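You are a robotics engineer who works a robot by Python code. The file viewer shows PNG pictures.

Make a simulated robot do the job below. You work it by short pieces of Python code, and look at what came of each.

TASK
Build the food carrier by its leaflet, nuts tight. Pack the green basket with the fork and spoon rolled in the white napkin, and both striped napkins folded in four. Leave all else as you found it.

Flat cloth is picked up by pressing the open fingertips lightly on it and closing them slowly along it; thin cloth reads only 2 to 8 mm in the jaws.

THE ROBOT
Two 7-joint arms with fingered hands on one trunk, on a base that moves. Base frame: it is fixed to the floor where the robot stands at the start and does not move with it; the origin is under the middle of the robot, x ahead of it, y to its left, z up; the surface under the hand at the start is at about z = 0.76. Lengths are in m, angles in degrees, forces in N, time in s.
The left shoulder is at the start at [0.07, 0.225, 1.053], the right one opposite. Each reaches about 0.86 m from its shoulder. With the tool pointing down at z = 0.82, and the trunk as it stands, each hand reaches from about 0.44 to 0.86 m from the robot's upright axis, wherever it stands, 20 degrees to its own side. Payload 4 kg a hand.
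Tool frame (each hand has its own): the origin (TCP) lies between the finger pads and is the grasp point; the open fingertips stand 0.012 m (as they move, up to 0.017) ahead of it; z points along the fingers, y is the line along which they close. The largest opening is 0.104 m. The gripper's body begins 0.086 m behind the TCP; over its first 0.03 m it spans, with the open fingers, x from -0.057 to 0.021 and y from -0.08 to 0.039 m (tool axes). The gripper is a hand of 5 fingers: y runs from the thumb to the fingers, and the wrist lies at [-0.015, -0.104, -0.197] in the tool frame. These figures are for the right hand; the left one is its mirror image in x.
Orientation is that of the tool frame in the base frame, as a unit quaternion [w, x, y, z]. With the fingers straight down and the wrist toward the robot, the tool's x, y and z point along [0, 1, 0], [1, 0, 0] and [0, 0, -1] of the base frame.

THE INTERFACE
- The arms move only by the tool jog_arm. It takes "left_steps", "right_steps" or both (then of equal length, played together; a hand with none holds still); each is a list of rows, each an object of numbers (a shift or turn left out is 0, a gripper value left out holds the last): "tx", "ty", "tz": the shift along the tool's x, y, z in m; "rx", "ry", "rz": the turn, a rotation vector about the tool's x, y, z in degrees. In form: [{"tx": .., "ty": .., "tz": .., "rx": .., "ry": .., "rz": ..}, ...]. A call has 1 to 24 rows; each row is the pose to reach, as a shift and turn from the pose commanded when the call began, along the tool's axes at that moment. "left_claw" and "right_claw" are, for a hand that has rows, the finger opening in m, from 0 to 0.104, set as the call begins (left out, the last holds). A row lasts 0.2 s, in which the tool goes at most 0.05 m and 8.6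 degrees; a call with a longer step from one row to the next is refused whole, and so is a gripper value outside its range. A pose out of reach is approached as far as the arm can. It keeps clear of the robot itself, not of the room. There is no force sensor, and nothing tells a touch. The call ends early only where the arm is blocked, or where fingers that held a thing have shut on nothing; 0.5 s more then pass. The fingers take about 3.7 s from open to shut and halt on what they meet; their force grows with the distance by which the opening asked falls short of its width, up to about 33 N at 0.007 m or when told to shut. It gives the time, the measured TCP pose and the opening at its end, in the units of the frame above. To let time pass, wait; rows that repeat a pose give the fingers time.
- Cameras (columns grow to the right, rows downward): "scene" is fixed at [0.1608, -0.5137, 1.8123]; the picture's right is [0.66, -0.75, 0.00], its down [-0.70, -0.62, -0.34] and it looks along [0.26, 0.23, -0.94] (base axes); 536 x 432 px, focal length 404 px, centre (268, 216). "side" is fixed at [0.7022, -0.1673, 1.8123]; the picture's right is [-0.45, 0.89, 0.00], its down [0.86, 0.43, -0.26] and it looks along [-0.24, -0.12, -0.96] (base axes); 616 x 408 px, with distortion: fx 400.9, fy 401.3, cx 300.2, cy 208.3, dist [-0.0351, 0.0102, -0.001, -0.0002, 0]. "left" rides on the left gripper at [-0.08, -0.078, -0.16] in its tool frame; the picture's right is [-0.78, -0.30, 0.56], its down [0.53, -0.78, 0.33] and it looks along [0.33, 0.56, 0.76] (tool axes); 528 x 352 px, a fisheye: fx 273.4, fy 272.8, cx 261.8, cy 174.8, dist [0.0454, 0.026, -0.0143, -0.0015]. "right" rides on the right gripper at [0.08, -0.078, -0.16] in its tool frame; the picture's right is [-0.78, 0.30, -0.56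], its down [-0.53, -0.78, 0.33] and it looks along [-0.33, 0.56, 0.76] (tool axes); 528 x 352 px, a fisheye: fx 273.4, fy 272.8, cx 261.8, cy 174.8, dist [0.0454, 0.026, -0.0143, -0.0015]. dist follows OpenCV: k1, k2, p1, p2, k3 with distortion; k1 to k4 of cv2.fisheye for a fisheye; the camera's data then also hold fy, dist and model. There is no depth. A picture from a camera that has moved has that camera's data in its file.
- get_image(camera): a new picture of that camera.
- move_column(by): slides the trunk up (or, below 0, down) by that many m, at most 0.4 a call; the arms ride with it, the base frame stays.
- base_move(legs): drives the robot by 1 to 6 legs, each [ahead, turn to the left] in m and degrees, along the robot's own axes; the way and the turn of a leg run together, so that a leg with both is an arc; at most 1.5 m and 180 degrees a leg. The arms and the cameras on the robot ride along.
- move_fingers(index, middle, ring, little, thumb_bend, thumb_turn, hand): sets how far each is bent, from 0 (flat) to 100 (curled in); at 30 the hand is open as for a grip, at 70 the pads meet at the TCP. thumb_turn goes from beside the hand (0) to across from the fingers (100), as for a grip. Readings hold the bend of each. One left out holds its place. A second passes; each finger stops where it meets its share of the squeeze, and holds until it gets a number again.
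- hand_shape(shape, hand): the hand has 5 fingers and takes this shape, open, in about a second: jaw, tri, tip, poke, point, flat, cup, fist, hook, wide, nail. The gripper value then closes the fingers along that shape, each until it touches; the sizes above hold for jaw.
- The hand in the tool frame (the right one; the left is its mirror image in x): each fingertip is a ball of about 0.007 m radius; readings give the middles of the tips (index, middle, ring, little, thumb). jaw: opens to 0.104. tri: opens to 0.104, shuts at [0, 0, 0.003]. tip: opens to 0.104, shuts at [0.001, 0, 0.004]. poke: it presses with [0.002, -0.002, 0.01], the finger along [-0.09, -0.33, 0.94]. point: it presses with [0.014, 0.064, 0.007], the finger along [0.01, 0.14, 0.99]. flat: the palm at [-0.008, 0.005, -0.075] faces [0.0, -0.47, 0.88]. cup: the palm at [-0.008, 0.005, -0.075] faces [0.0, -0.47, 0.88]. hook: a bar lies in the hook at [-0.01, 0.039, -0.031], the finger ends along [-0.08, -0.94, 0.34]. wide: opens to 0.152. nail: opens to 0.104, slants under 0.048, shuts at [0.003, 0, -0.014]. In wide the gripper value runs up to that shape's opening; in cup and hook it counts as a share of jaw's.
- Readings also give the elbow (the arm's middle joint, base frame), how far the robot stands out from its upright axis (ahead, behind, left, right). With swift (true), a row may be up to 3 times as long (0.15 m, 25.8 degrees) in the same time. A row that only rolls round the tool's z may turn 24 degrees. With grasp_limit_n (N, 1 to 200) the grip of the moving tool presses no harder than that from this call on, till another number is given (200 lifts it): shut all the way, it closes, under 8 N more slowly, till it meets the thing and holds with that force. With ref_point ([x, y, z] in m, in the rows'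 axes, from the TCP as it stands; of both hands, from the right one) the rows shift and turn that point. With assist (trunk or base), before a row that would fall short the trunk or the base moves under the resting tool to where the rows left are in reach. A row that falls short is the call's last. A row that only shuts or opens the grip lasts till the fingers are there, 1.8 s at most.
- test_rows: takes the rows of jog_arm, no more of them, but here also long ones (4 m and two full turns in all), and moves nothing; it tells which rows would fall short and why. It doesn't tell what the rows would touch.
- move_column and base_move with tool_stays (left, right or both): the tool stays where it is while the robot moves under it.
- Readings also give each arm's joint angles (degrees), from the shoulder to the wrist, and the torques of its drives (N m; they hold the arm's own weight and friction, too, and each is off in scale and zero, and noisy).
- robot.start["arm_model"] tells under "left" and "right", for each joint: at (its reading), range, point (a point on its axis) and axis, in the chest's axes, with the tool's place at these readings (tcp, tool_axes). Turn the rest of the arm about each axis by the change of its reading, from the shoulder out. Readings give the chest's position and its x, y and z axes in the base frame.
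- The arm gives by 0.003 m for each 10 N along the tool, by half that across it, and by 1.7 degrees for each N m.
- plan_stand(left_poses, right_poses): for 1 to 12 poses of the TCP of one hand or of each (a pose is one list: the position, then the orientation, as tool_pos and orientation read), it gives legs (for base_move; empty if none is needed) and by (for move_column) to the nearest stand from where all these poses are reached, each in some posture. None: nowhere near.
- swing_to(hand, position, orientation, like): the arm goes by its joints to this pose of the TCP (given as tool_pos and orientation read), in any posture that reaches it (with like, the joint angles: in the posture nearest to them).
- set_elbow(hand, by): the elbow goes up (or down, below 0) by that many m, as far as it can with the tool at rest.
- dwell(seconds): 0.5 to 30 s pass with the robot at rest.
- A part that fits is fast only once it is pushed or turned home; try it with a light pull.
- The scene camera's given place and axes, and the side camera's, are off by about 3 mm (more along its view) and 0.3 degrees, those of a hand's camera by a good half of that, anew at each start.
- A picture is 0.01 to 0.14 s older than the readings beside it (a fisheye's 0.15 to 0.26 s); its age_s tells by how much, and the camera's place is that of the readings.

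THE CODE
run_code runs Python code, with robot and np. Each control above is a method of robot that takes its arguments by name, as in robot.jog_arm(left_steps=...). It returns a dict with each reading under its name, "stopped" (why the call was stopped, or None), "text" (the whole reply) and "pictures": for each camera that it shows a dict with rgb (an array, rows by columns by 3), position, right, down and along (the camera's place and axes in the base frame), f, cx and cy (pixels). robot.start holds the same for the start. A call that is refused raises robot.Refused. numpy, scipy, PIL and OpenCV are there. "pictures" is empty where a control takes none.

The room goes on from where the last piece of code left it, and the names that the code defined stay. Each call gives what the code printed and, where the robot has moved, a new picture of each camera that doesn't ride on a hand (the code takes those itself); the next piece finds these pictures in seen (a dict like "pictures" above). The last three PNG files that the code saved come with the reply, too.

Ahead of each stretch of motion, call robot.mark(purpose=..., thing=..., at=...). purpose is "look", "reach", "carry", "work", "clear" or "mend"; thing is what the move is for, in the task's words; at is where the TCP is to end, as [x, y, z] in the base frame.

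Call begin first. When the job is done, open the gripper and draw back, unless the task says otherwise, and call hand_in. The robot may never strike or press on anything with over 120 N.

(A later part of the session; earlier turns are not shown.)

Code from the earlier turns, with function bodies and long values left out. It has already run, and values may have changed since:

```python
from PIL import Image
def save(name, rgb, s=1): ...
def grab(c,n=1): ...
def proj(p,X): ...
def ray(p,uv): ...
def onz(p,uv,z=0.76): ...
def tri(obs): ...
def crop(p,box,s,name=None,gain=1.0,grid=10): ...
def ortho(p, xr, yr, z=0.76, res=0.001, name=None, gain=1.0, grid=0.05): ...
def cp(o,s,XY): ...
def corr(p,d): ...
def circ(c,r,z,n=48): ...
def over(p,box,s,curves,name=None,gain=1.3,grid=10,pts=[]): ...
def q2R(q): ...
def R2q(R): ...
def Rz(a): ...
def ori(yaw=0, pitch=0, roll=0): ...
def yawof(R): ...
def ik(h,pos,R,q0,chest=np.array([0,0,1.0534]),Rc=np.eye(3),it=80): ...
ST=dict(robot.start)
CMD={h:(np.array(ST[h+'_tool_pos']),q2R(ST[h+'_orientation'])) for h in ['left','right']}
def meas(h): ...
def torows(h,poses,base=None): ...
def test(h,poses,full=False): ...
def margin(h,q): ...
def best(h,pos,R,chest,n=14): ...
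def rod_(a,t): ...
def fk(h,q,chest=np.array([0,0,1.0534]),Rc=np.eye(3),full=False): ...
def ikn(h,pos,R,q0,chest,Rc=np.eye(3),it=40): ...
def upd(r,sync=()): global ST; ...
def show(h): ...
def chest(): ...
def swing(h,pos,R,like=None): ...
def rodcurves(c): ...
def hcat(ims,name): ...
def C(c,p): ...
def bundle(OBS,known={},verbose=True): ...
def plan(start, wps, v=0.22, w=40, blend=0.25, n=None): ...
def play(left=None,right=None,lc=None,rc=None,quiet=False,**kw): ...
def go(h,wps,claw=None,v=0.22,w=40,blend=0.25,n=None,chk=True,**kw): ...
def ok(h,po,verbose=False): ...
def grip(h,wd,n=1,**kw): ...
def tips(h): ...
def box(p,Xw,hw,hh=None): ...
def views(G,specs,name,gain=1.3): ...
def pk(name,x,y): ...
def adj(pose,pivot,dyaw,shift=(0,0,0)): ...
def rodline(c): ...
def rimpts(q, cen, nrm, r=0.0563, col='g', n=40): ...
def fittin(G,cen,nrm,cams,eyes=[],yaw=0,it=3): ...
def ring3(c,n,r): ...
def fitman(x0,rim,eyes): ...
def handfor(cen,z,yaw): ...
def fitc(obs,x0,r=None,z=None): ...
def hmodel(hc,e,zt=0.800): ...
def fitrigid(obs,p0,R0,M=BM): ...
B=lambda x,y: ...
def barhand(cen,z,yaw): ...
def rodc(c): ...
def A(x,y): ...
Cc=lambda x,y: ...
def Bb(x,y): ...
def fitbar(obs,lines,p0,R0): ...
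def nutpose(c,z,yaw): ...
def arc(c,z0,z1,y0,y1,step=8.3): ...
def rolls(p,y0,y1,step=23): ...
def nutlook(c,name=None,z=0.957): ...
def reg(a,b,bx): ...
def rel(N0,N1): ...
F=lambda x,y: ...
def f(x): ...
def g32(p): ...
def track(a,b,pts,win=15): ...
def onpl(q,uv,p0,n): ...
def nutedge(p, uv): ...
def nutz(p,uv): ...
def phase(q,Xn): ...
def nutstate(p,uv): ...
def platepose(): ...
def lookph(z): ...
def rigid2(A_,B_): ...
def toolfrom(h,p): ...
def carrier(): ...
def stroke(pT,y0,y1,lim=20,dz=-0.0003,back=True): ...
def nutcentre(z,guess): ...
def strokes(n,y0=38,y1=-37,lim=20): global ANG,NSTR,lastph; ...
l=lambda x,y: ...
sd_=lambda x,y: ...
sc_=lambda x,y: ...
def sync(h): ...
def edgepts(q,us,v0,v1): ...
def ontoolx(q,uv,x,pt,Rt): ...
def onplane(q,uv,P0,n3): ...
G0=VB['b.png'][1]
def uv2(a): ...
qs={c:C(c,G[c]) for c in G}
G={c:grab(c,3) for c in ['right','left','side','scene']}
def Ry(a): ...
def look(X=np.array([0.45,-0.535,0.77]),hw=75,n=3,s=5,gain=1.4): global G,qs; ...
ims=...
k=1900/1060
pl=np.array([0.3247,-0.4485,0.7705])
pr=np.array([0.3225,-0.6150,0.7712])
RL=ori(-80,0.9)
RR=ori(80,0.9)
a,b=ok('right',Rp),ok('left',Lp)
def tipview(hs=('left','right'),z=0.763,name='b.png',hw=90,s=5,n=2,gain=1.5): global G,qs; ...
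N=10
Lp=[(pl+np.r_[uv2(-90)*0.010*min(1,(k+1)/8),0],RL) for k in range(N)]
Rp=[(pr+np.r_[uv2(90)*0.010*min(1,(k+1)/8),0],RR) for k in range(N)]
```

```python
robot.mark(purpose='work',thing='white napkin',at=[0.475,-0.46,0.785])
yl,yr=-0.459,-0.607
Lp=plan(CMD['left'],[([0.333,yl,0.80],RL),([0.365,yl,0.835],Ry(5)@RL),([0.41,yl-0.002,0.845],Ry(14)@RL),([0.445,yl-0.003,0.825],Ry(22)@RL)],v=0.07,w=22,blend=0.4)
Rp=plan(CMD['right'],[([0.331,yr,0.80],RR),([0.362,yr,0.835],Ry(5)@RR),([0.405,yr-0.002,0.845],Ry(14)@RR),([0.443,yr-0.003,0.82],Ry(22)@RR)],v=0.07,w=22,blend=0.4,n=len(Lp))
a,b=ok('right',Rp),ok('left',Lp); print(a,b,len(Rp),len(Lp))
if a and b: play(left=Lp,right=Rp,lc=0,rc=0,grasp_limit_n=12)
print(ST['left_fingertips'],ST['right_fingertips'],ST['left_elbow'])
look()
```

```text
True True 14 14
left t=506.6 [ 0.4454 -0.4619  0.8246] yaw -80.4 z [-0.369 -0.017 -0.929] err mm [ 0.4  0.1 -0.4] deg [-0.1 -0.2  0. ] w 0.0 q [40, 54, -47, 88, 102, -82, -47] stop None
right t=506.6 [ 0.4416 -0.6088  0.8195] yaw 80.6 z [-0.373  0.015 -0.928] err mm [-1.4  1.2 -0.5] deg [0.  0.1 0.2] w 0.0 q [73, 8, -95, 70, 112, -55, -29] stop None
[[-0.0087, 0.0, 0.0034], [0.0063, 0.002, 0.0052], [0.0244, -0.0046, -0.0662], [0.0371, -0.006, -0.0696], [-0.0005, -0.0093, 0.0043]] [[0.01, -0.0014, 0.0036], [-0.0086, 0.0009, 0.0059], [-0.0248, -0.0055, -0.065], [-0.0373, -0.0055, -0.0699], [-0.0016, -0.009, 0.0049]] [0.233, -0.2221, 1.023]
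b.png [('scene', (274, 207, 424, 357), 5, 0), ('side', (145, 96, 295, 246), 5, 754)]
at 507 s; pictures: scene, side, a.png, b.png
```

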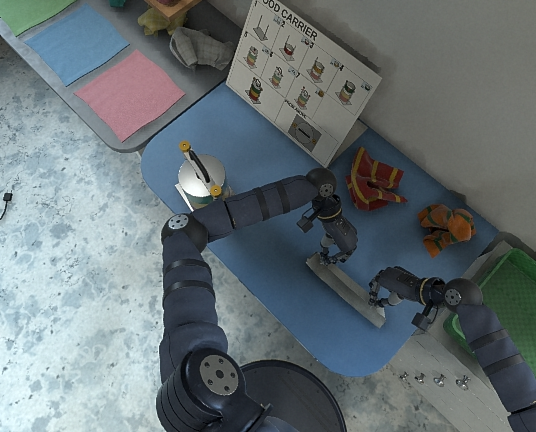

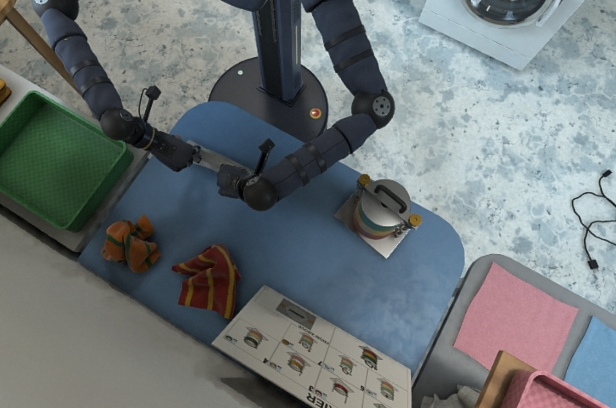

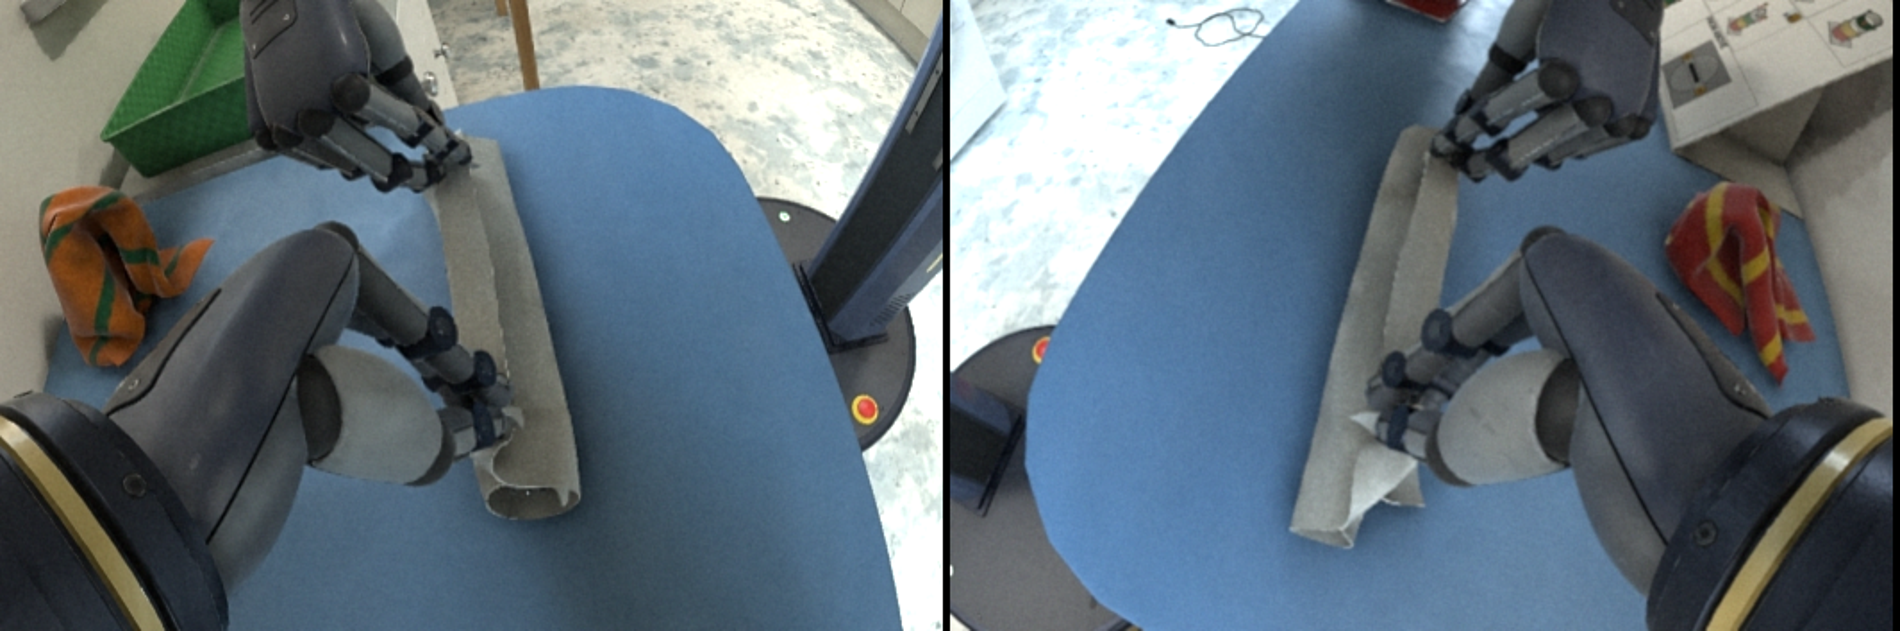

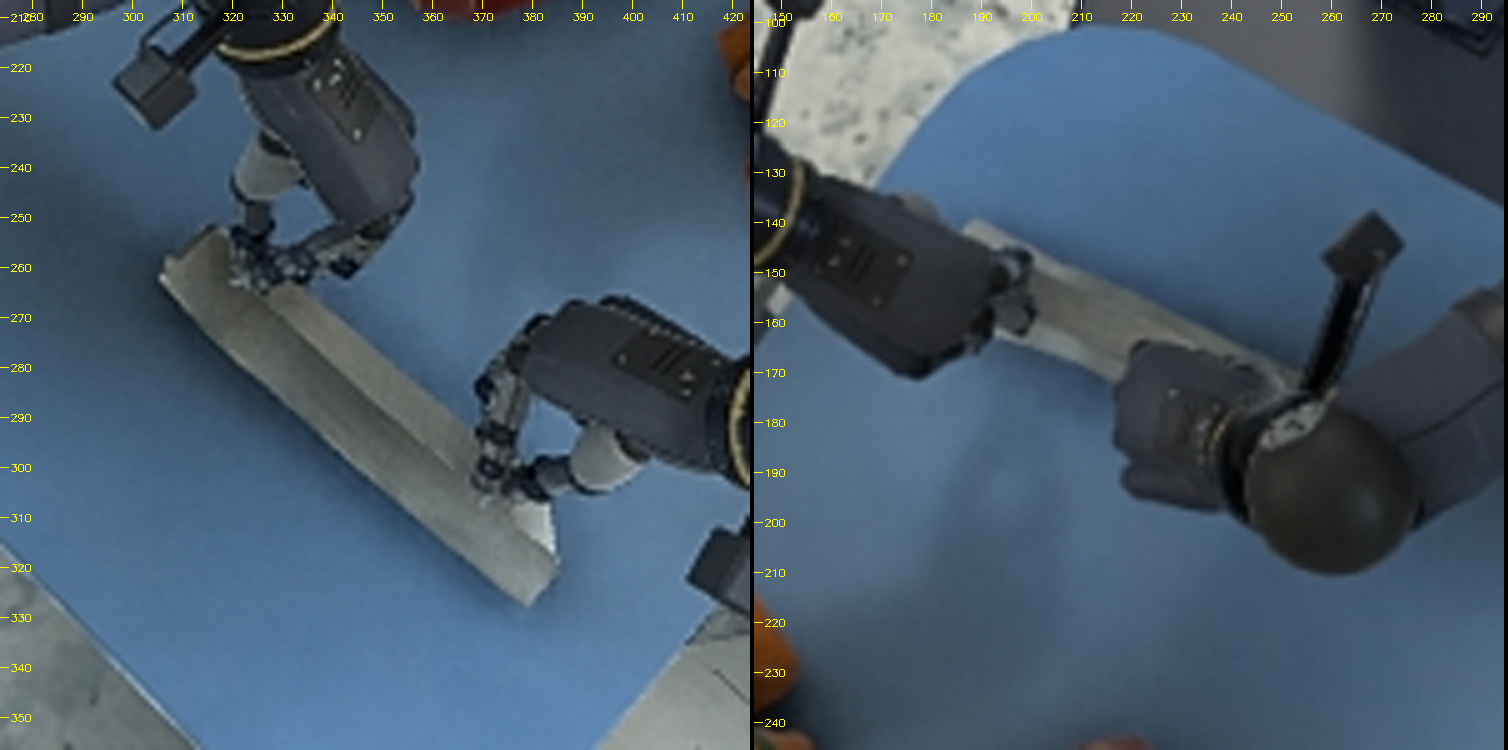

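```python
Lp=plan(CMD['left'],[([0.468,-0.462,0.808],Ry(24)@RL),([0.484,-0.463,0.792],Ry(25)@RL)],v=0.04,w=22,blend=0.3)
Rp=plan(CMD['right'],[([0.47,-0.610,0.802],Ry(24)@RR),([0.488,-0.611,0.785],Ry(25)@RR)],v=0.04,w=22,blend=0.3,n=len(Lp))
a,b=ok('right',Rp),ok('left',Lp); print(a,b,len(Rp),len(Lp))
if a and b: play(left=Lp,right=Rp)
print(ST['left_fingertips'],ST['right_fingertips'],ST['left_elbow'])
look()
ims=[ortho(qs[c],(0.36,0.54),(-0.70,-0.37),z=0.775,res=0.0004,grid=0.02,gain=1.3) for c in ['left','right','scene','side']]
Image.fromarray(np.vstack([np.hstack(ims[:2]),np.hstack(ims[2:])])).save('b.png')
```

```text
True True 9 8
left t=508.9 [ 0.4848 -0.4626  0.792 ] yaw -80.5 z [-0.417 -0.016 -0.909] err mm [0.8 0.4 0. ] deg [-0.  -0.2  0. ] w 0.0 q [45, 44, -49, 70, 100, -87, -54] stop None
right t=508.9 [ 0.4871 -0.61    0.7845] yaw 80.7 z [-0.418  0.019 -0.908] err mm [-0.9  1.  -0.5] deg [ 0.3 -0.1  0.1] w 0.0 q [69, -2, -92, 44, 118, -64, -44] stop None
[[-0.0087, 0.0, 0.0034], [0.0063, 0.002, 0.0052], [0.0244, -0.0046, -0.0662], [0.0371, -0.006, -0.0696], [-0.0001, -0.0093, 0.0029]] [[0.01, -0.0014, 0.0036], [-0.0086, 0.0009, 0.0059], [-0.0248, -0.0055, -0.065], [-0.0373, -0.0055, -0.0699], [-0.0016, -0.009, 0.0049]] [0.269, -0.262, 1.007]
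b.png [('scene', (274, 207, 424, 357), 5, 0), ('side', (145, 96, 295, 246), 5, 754)]
at 511 s; pictures: scene, side, a.png, b.png
```

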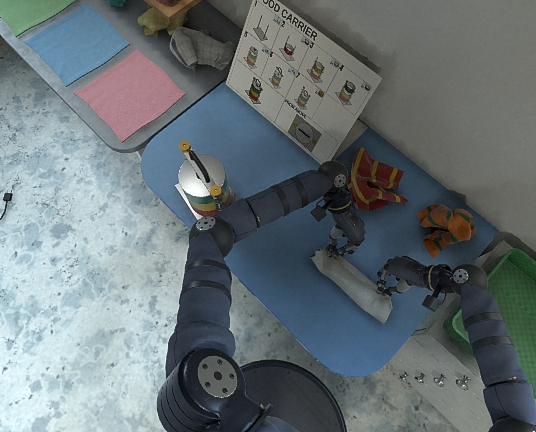

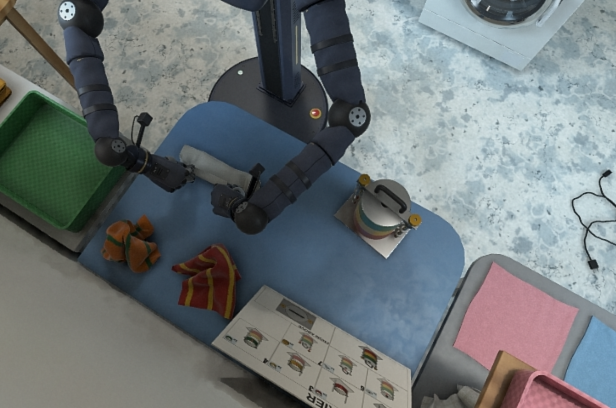

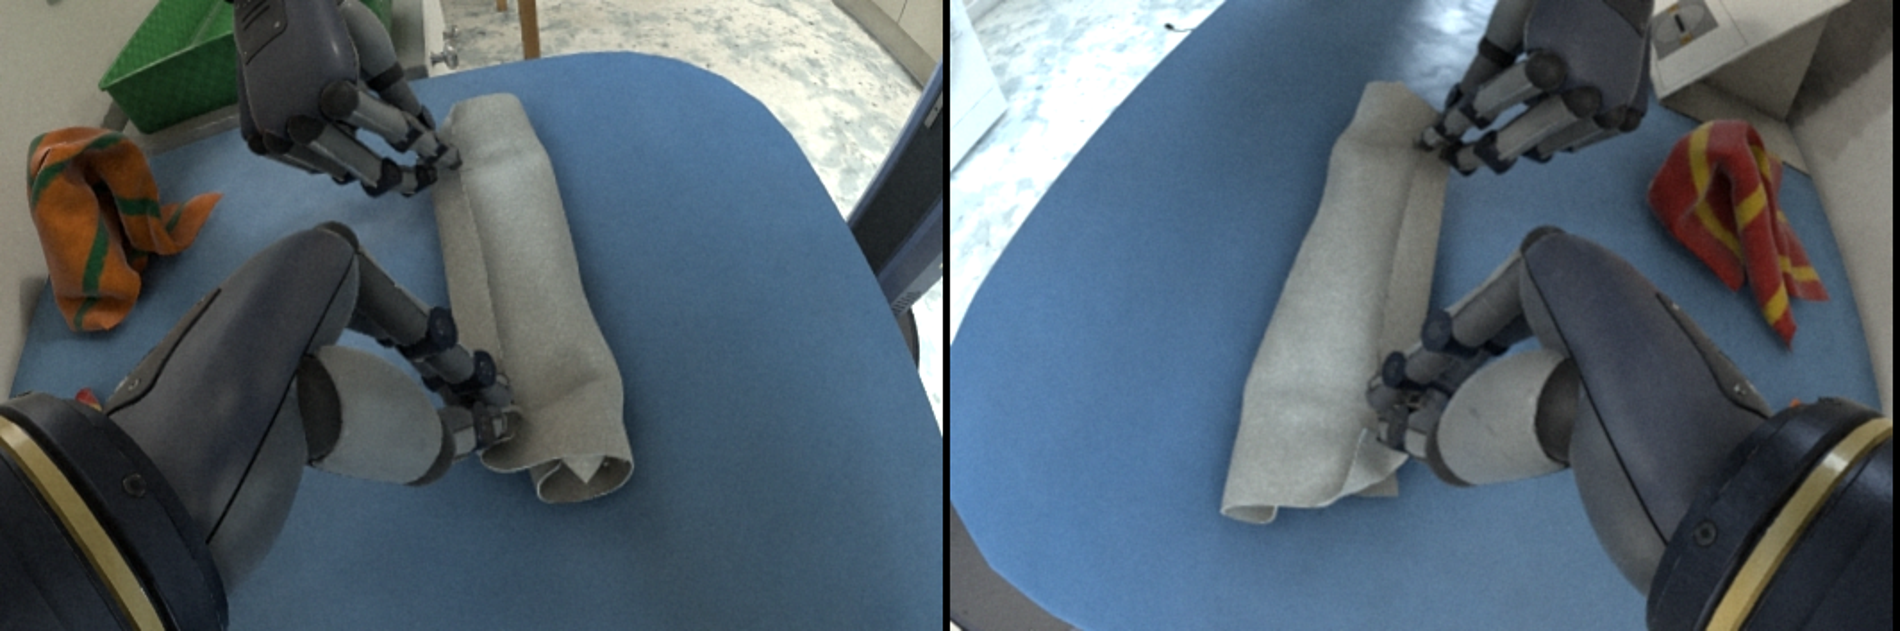

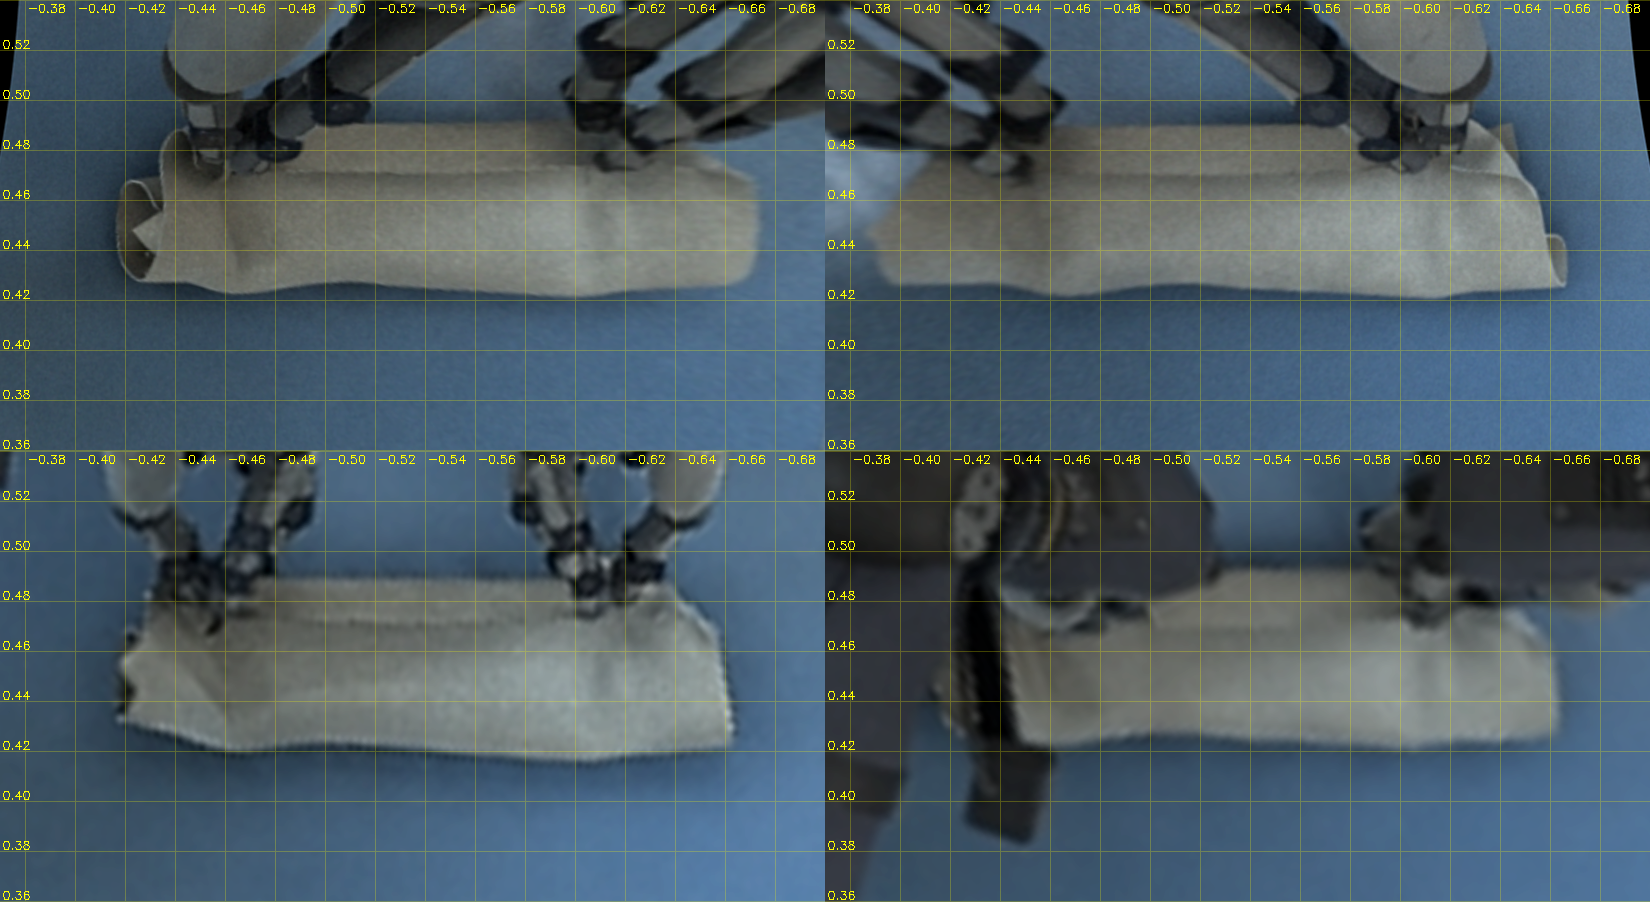

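```python
G={c:grab(c,8) for c in ['right','left','side','scene']}; qs={c:C(c,G[c]) for c in G}
views(G,[('left',np.array([0.455,-0.425,0.775]),55,8),('right',np.array([0.455,-0.645,0.775]),60,8)],'a.png',gain=1.6)
views(G,[('side',np.array([0.455,-0.54,0.775]),55,8),('scene',np.array([0.455,-0.54,0.775]),55,8)],'b.png',gain=1.4)
print(qs['left']['position'],qs['right']['position'])
```

```text
a.png [('left', (263, 213, 373, 323), 8, 0), ('right', (139, 206, 259, 326), 8, 884)]
b.png [('side', (162, 116, 272, 226), 8, 0), ('scene', (297, 226, 407, 336), 8, 884)]
[ 0.467  -0.3958  0.9751] [ 0.4706 -0.6755  0.9674]
at 511 s; pictures: a.png, b.png
```

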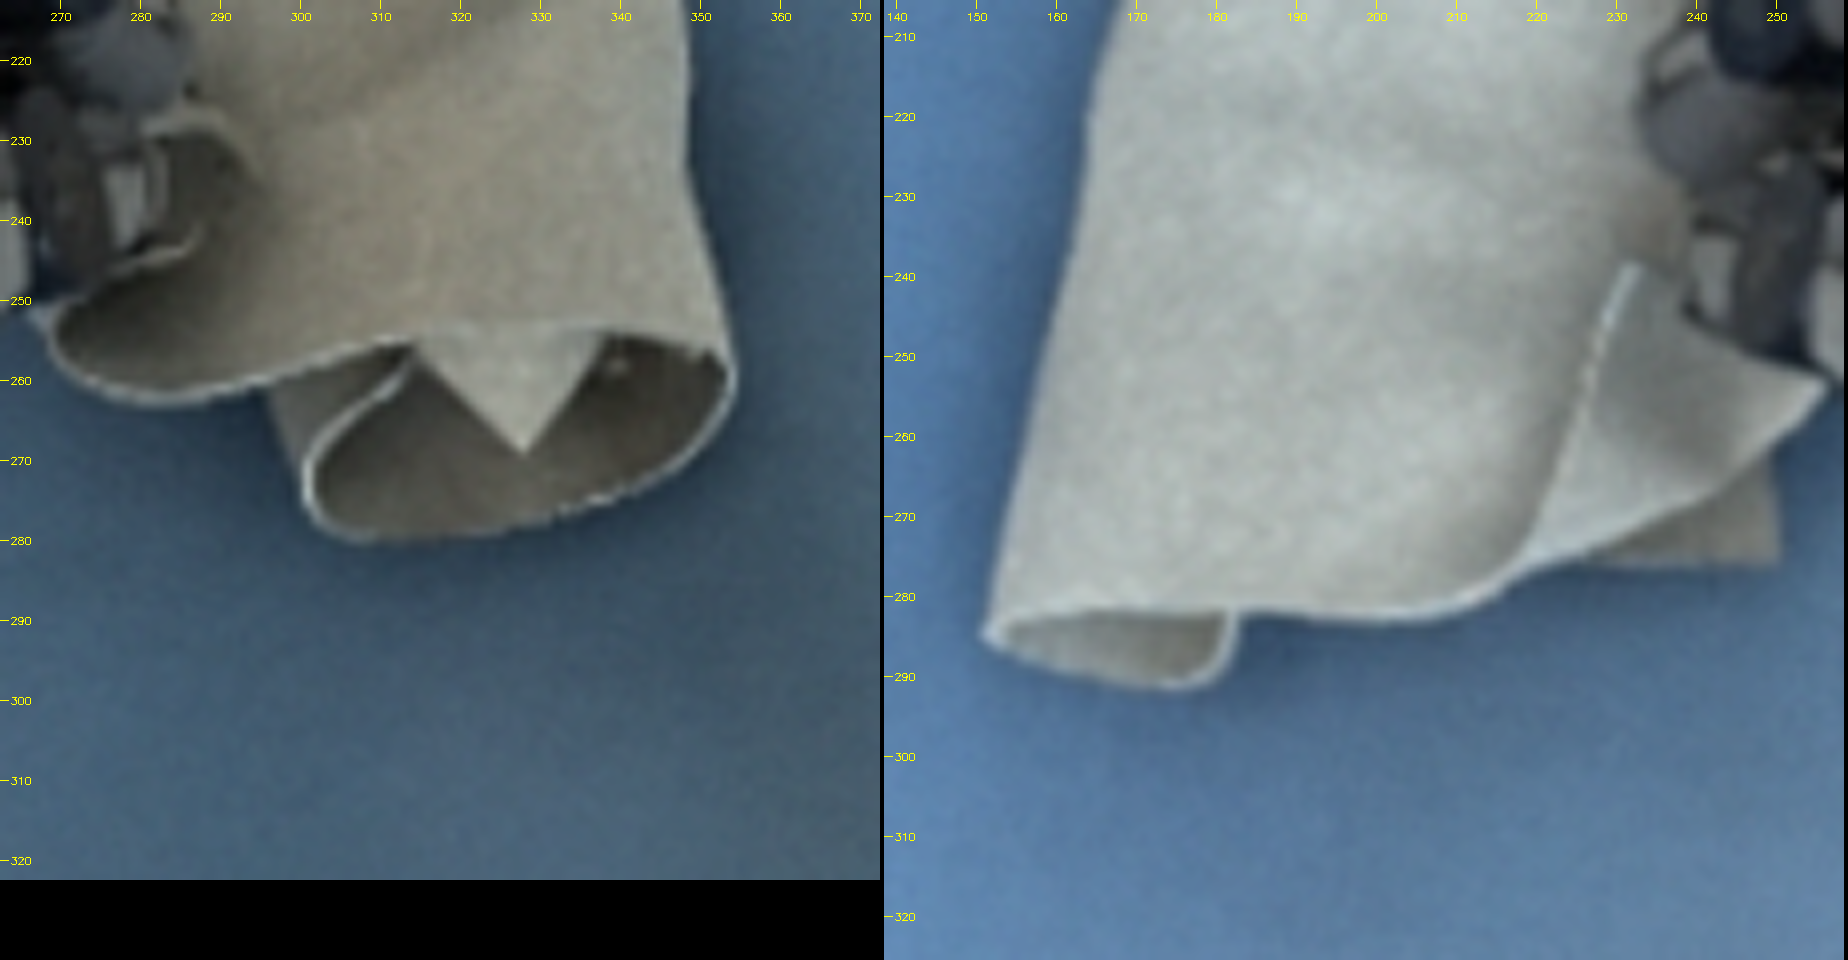

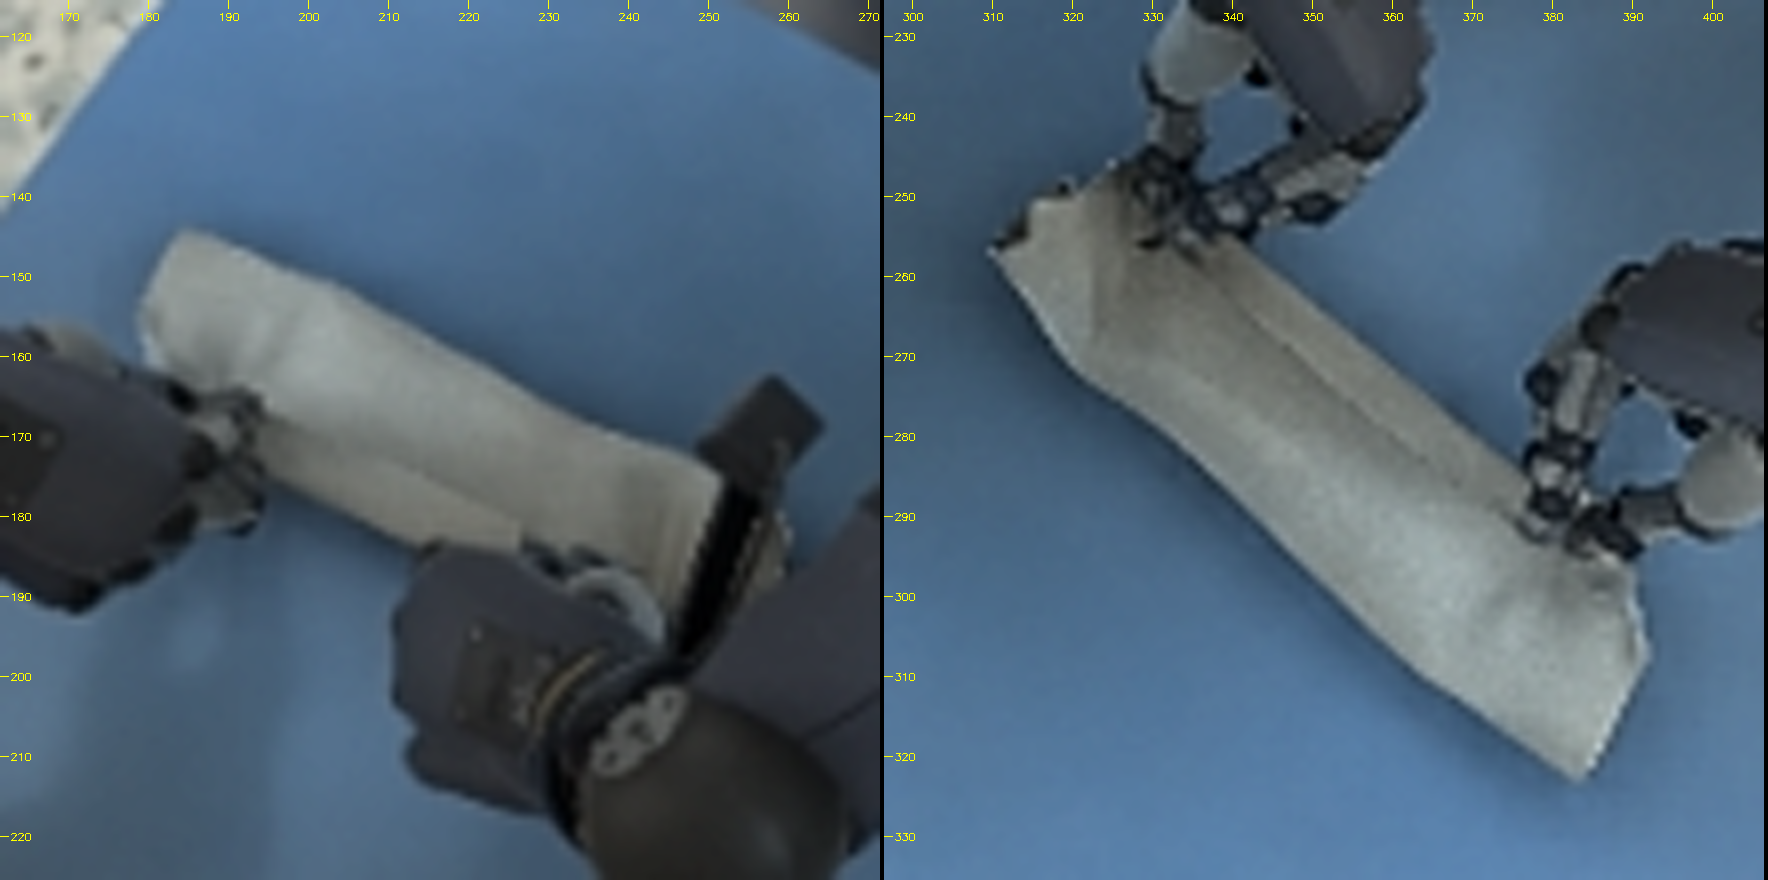

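```python
pl=np.array([0.487,-0.463,0.782]); pr=np.array([0.487,-0.611,0.778])
play(left=plan(CMD['left'],[(pl,CMD['left'][1],0.03)]),right=plan(CMD['right'],[(pr,CMD['right'][1],0.03)]),quiet=True)
robot.mark(purpose='clear',thing='white napkin',at=[0.52,-0.36,0.88])
play(left=[CMD['left']],right=[CMD['right']],lc=0.02,rc=0.02,quiet=True)
Lp=plan(CMD['left'],[(pl+[0.012,0.003,0.03],CMD['left'][1],0.06),([0.53,-0.36,0.89],ori(-45,5),0.12)],w=35)
Rp=plan(CMD['right'],[(pr+[0.012,-0.003,0.03],CMD['right'][1],0.06),([0.47,-0.58,0.86],ori(30,0),0.12)],w=35)
a,b=ok('right',Rp),ok('left',Lp); print(a,b,len(Rp),len(Lp))
if a and b: play(left=Lp,right=Rp,lc=0.05,rc=0.07)
print(ST['left_elbow'])
look()
ims=[ortho(qs[c],(0.36,0.54),(-0.70,-0.37),z=0.775,res=0.0004,grid=0.02,gain=1.3) for c in ['left','right','scene','side']]
Image.fromarray(np.vstack([np.hstack(ims[:2]),np.hstack(ims[2:])])).save('b.png')
```

```text
True True 12 11
left t=516.7 [ 0.5307 -0.3602  0.8902] yaw -45.2 z [ 0.062 -0.065 -0.996] err mm [ 0.7 -0.2  0.2] deg [-0.2 -0.  -0.2] w 0.0497 q [32, 74, -37, 99, 95, -50, -30] stop None
right t=516.7 [ 0.469  -0.5794  0.8599] yaw 29.9 z [-0.001 -0.002 -1.   ] err mm [-1.   0.6 -0.1] deg [-0.1  0.1 -0.1] w 0.0702 q [91, 2, -111, 95, 50, -55, 78] stop None
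[0.163, -0.16, 1.091]
b.png [('scene', (274, 207, 424, 357), 5, 0), ('side', (145, 96, 295, 246), 5, 754)]
at 517 s; pictures: scene, side, a.png, b.png
```

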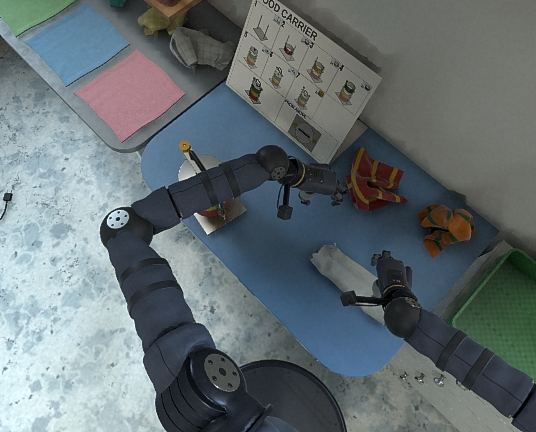

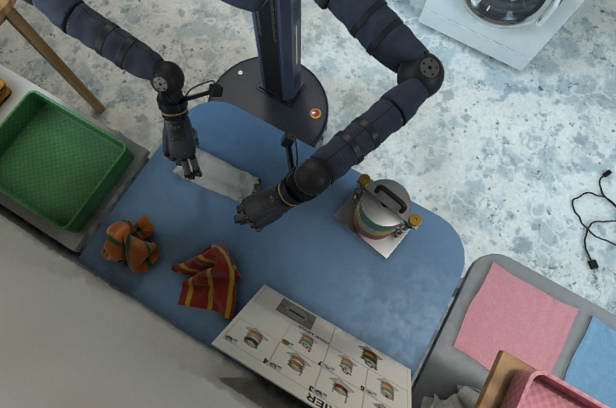

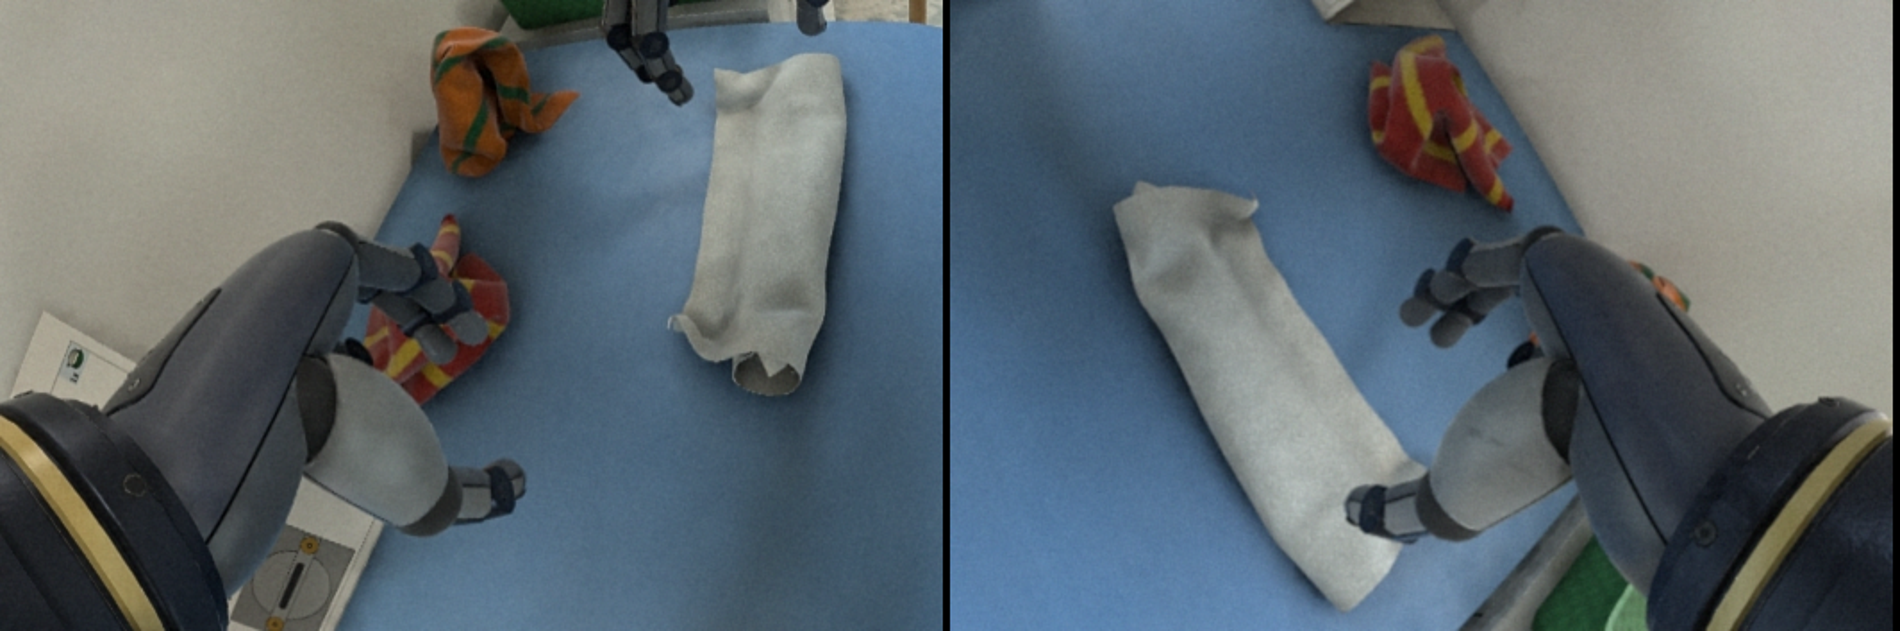

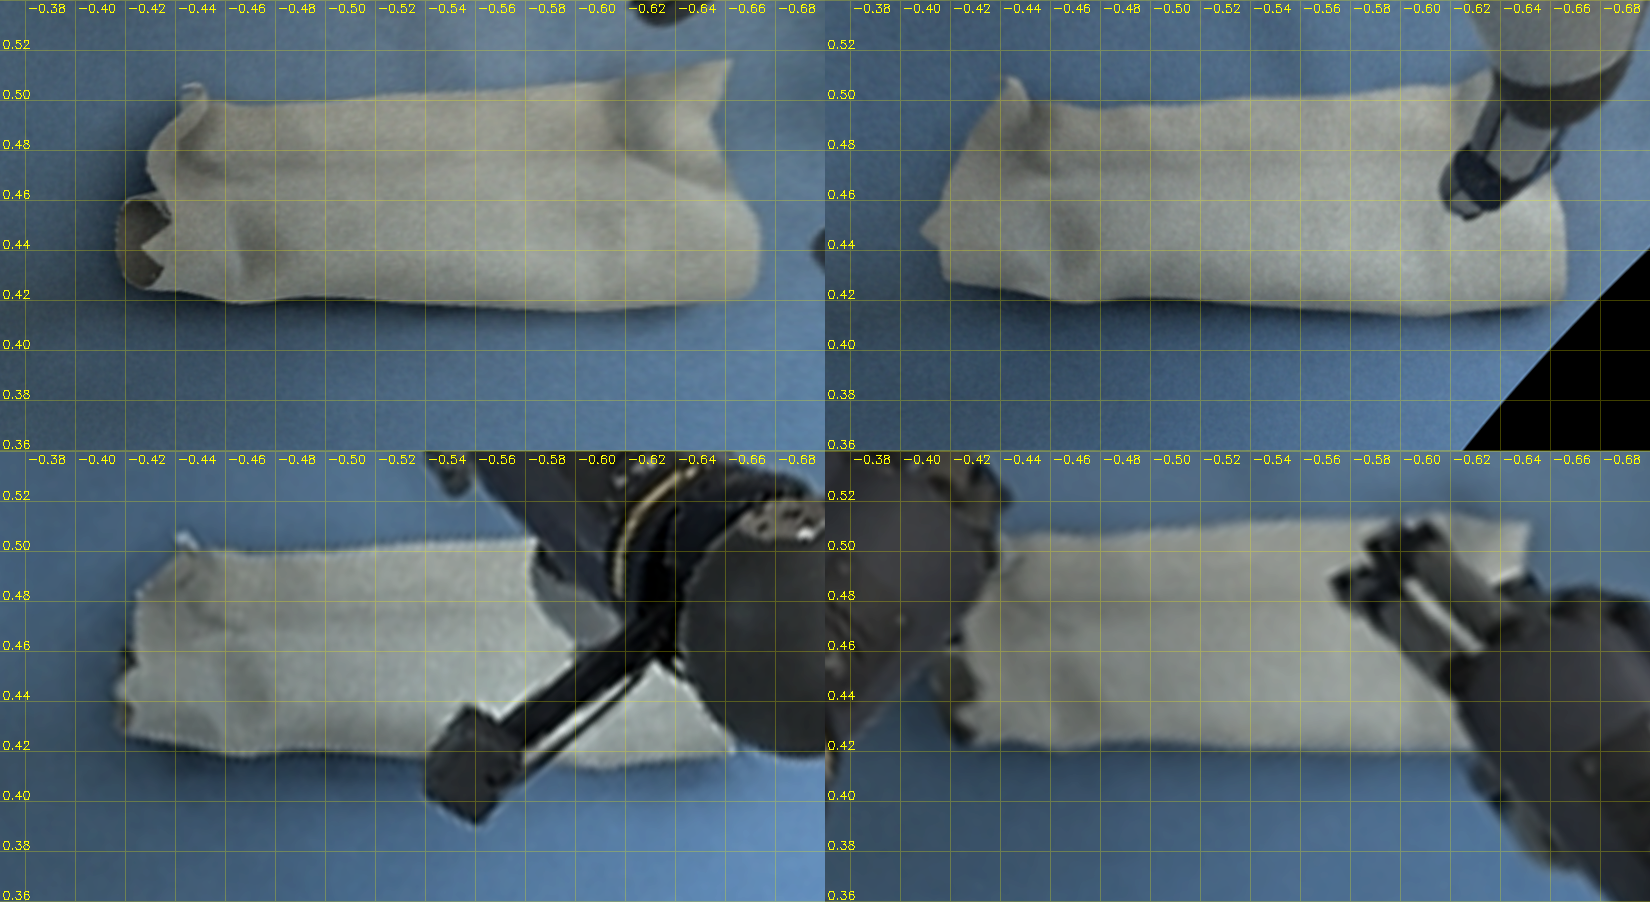

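```python
ims=[ortho(C(c,G0[c]),(0.44,0.84),(-1.20,-0.72),z=0.828,res=0.0007,grid=0.02,gain=1.4) for c in ['right','left']]
ims2=[ortho(C('right',G0['right']),(0.44,0.84),(-1.20,-0.72),z=0.765,res=0.0007,grid=0.02,gain=1.6),ortho(qs['side'],(0.44,0.84),(-1.20,-0.72),z=0.828,res=0.0007,grid=0.02,gain=1.4)]
Image.fromarray(np.vstack([np.hstack(ims),np.hstack(ims2)])).save('a.png')
```

```text
at 517 s; pictures: a.png
```

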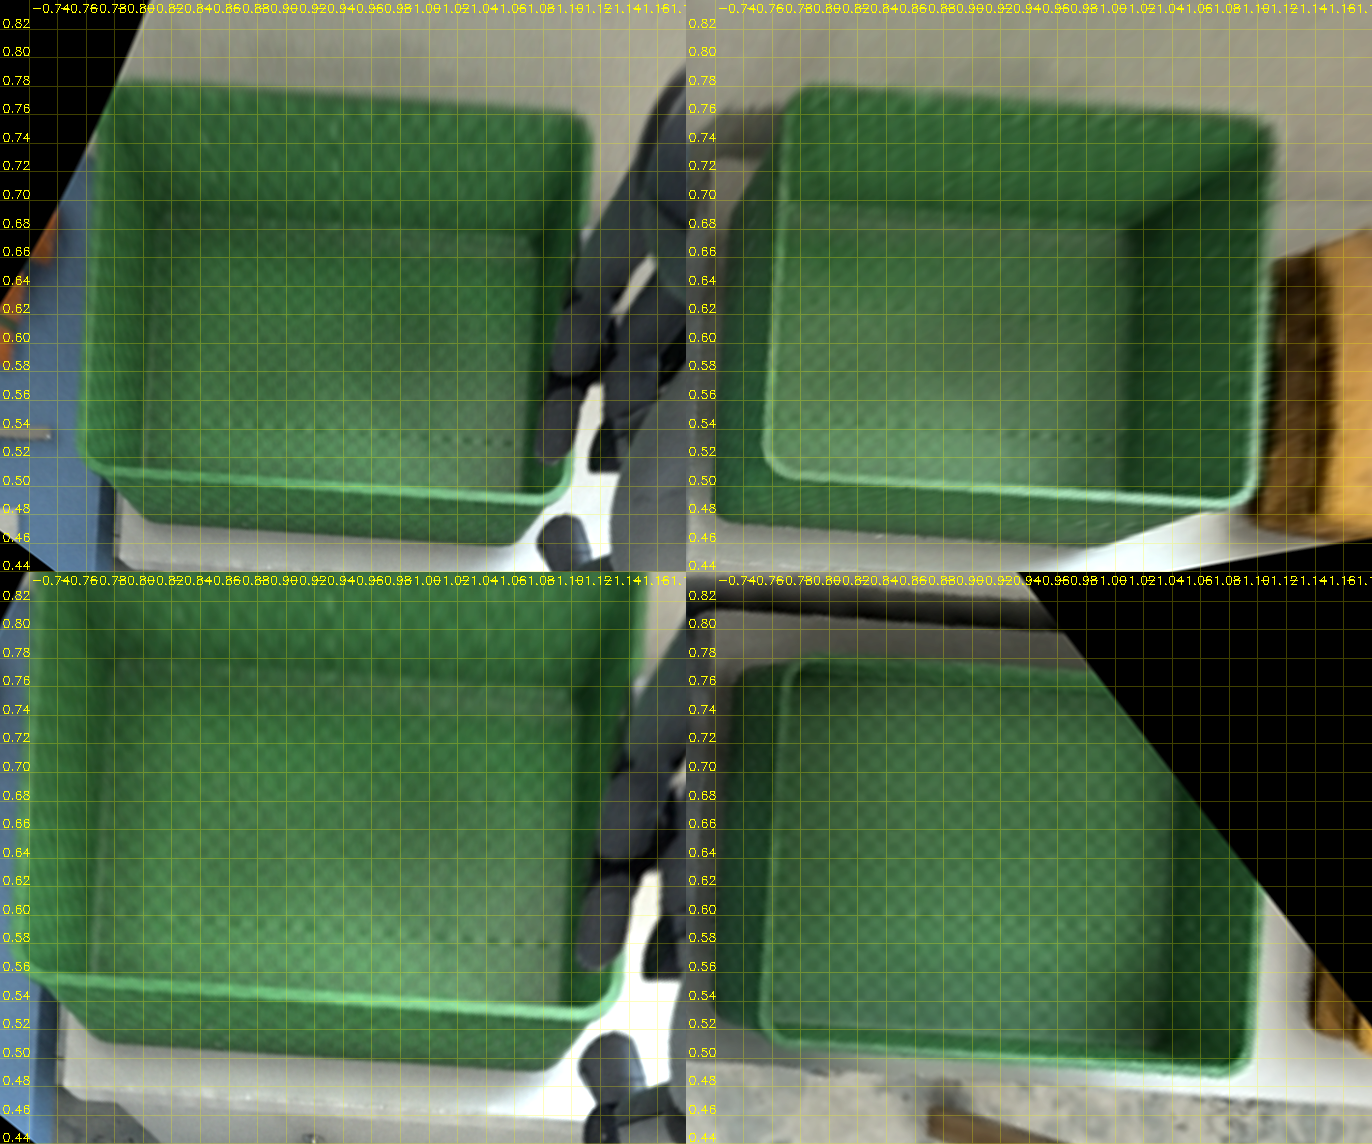

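```python
R=ori(-1.5,0.8); p=np.array([0.4415,-0.524,0.7755])
robot.mark(purpose='reach',thing='fork and spoon rolled in the white napkin',at=p.tolist())
go('right',[(p+[0,0,0.04],R,0.12),(p,R,0.06)],claw=0.058,w=35)
print(tips('right')[[0,1,4]])
G={c:grab(c,3) for c in ['right','left']}
views(G,[('right',p,130,3),('left',p,100,4)],'a.png',gain=1.5)
```

```text
right t=519.2 [ 0.4409 -0.5236  0.775 ] yaw -1.3 z [ 0.017 -0.003 -1.   ] err mm [-0.6  0.4 -0.5] deg [-0.2 -0.2  0.2] w 0.0575 q [62, -13, -99, 77, 25, -85, 95] stop None
[[ 0.4775 -0.516   0.7718]
 [ 0.4774 -0.5331  0.7714]
 [ 0.4045 -0.5228  0.7712]]
a.png [('right', (126, 92, 386, 352), 3, 0), ('left', (328, 22, 528, 222), 4, 784)]
at 519 s; pictures: scene, side, a.png
```

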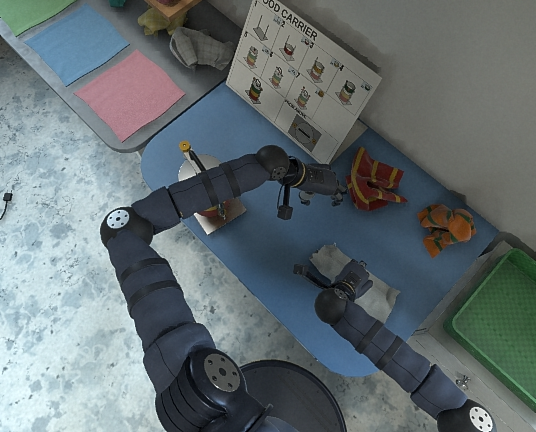

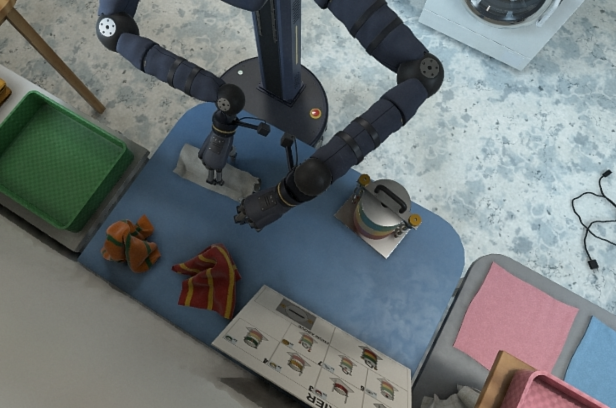

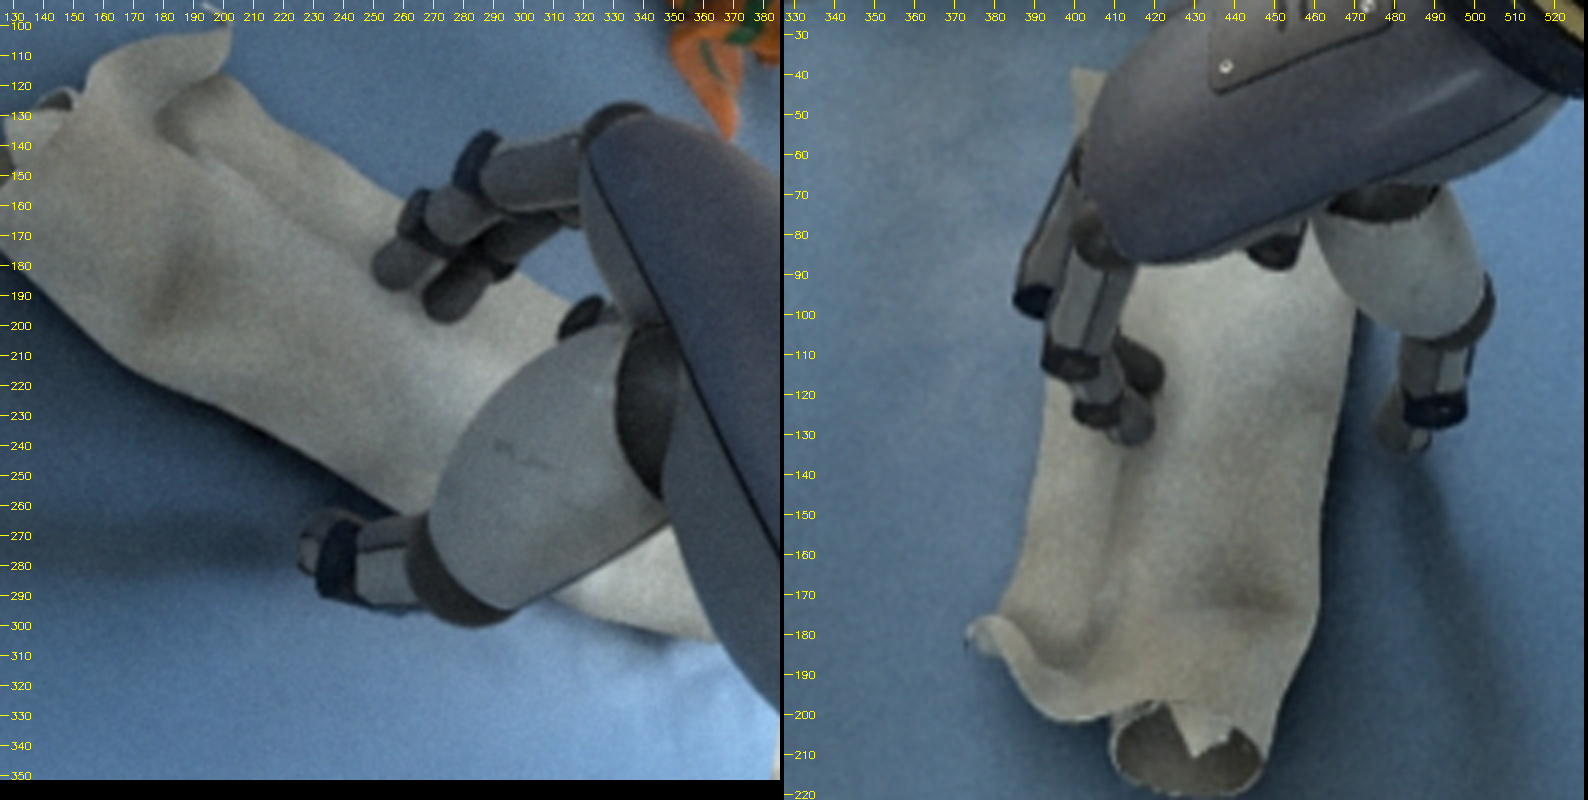

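```python
grip('right',0.0,n=10,grasp_limit_n=7)
print(ST['right_fingertips'])
Gb={c:grab(c,2) for c in ['right','left']}
views(Gb,[('right',p,130,3),('left',p,100,4)],'a.png',gain=1.5)
robot.mark(purpose='carry',thing='fork and spoon rolled in the white napkin',at=[0.59,-0.945,0.785])
go('right',[(p+[0,0,0.025],R,0.035)])
print(ST['right_fingertips'])
G={c:grab(c,3) for c in ['right','left','side']}
views(G,[('right',p,130,3),('left',p,100,4)],'b.png',gain=1.5)
```

```text
right t=523.9 [ 0.4406 -0.5233  0.775 ] yaw -1.3 z [ 0.017 -0.003 -1.   ] err mm [-0.9  0.7 -0.5] deg [-0.2 -0.2  0.2] w 0.0 q [62, -13, -99, 77, 25, -85, 95] stop None
[[0.0092, 0.0051, 0.004], [-0.0096, 0.0037, 0.0051], [-0.0252, -0.0033, -0.0665], [-0.037, -0.0042, -0.0706], [0.0006, -0.0108, 0.0043]]
a.png [('right', (126, 92, 386, 352), 3, 0), ('left', (328, 22, 528, 222), 4, 784)]
right t=525.5 [ 0.4403 -0.5235  0.7999] yaw -1.3 z [ 0.017 -0.003 -1.   ] err mm [-1.2  0.5 -0.6] deg [-0.2 -0.2  0.2] w 0.0 q [58, -13, -91, 80, 20, -90, 89] stop None
[[0.0092, 0.0051, 0.004], [-0.0096, 0.0037, 0.0051], [-0.0252, -0.0033, -0.0665], [-0.037, -0.0042, -0.0706], [-0.0002, -0.0096, 0.0045]]
b.png [('right', (109, 92, 369, 352), 3, 0), ('left', (328, 22, 528, 222), 4, 784)]
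at 526 s; pictures: scene, side, a.png, b.png
```

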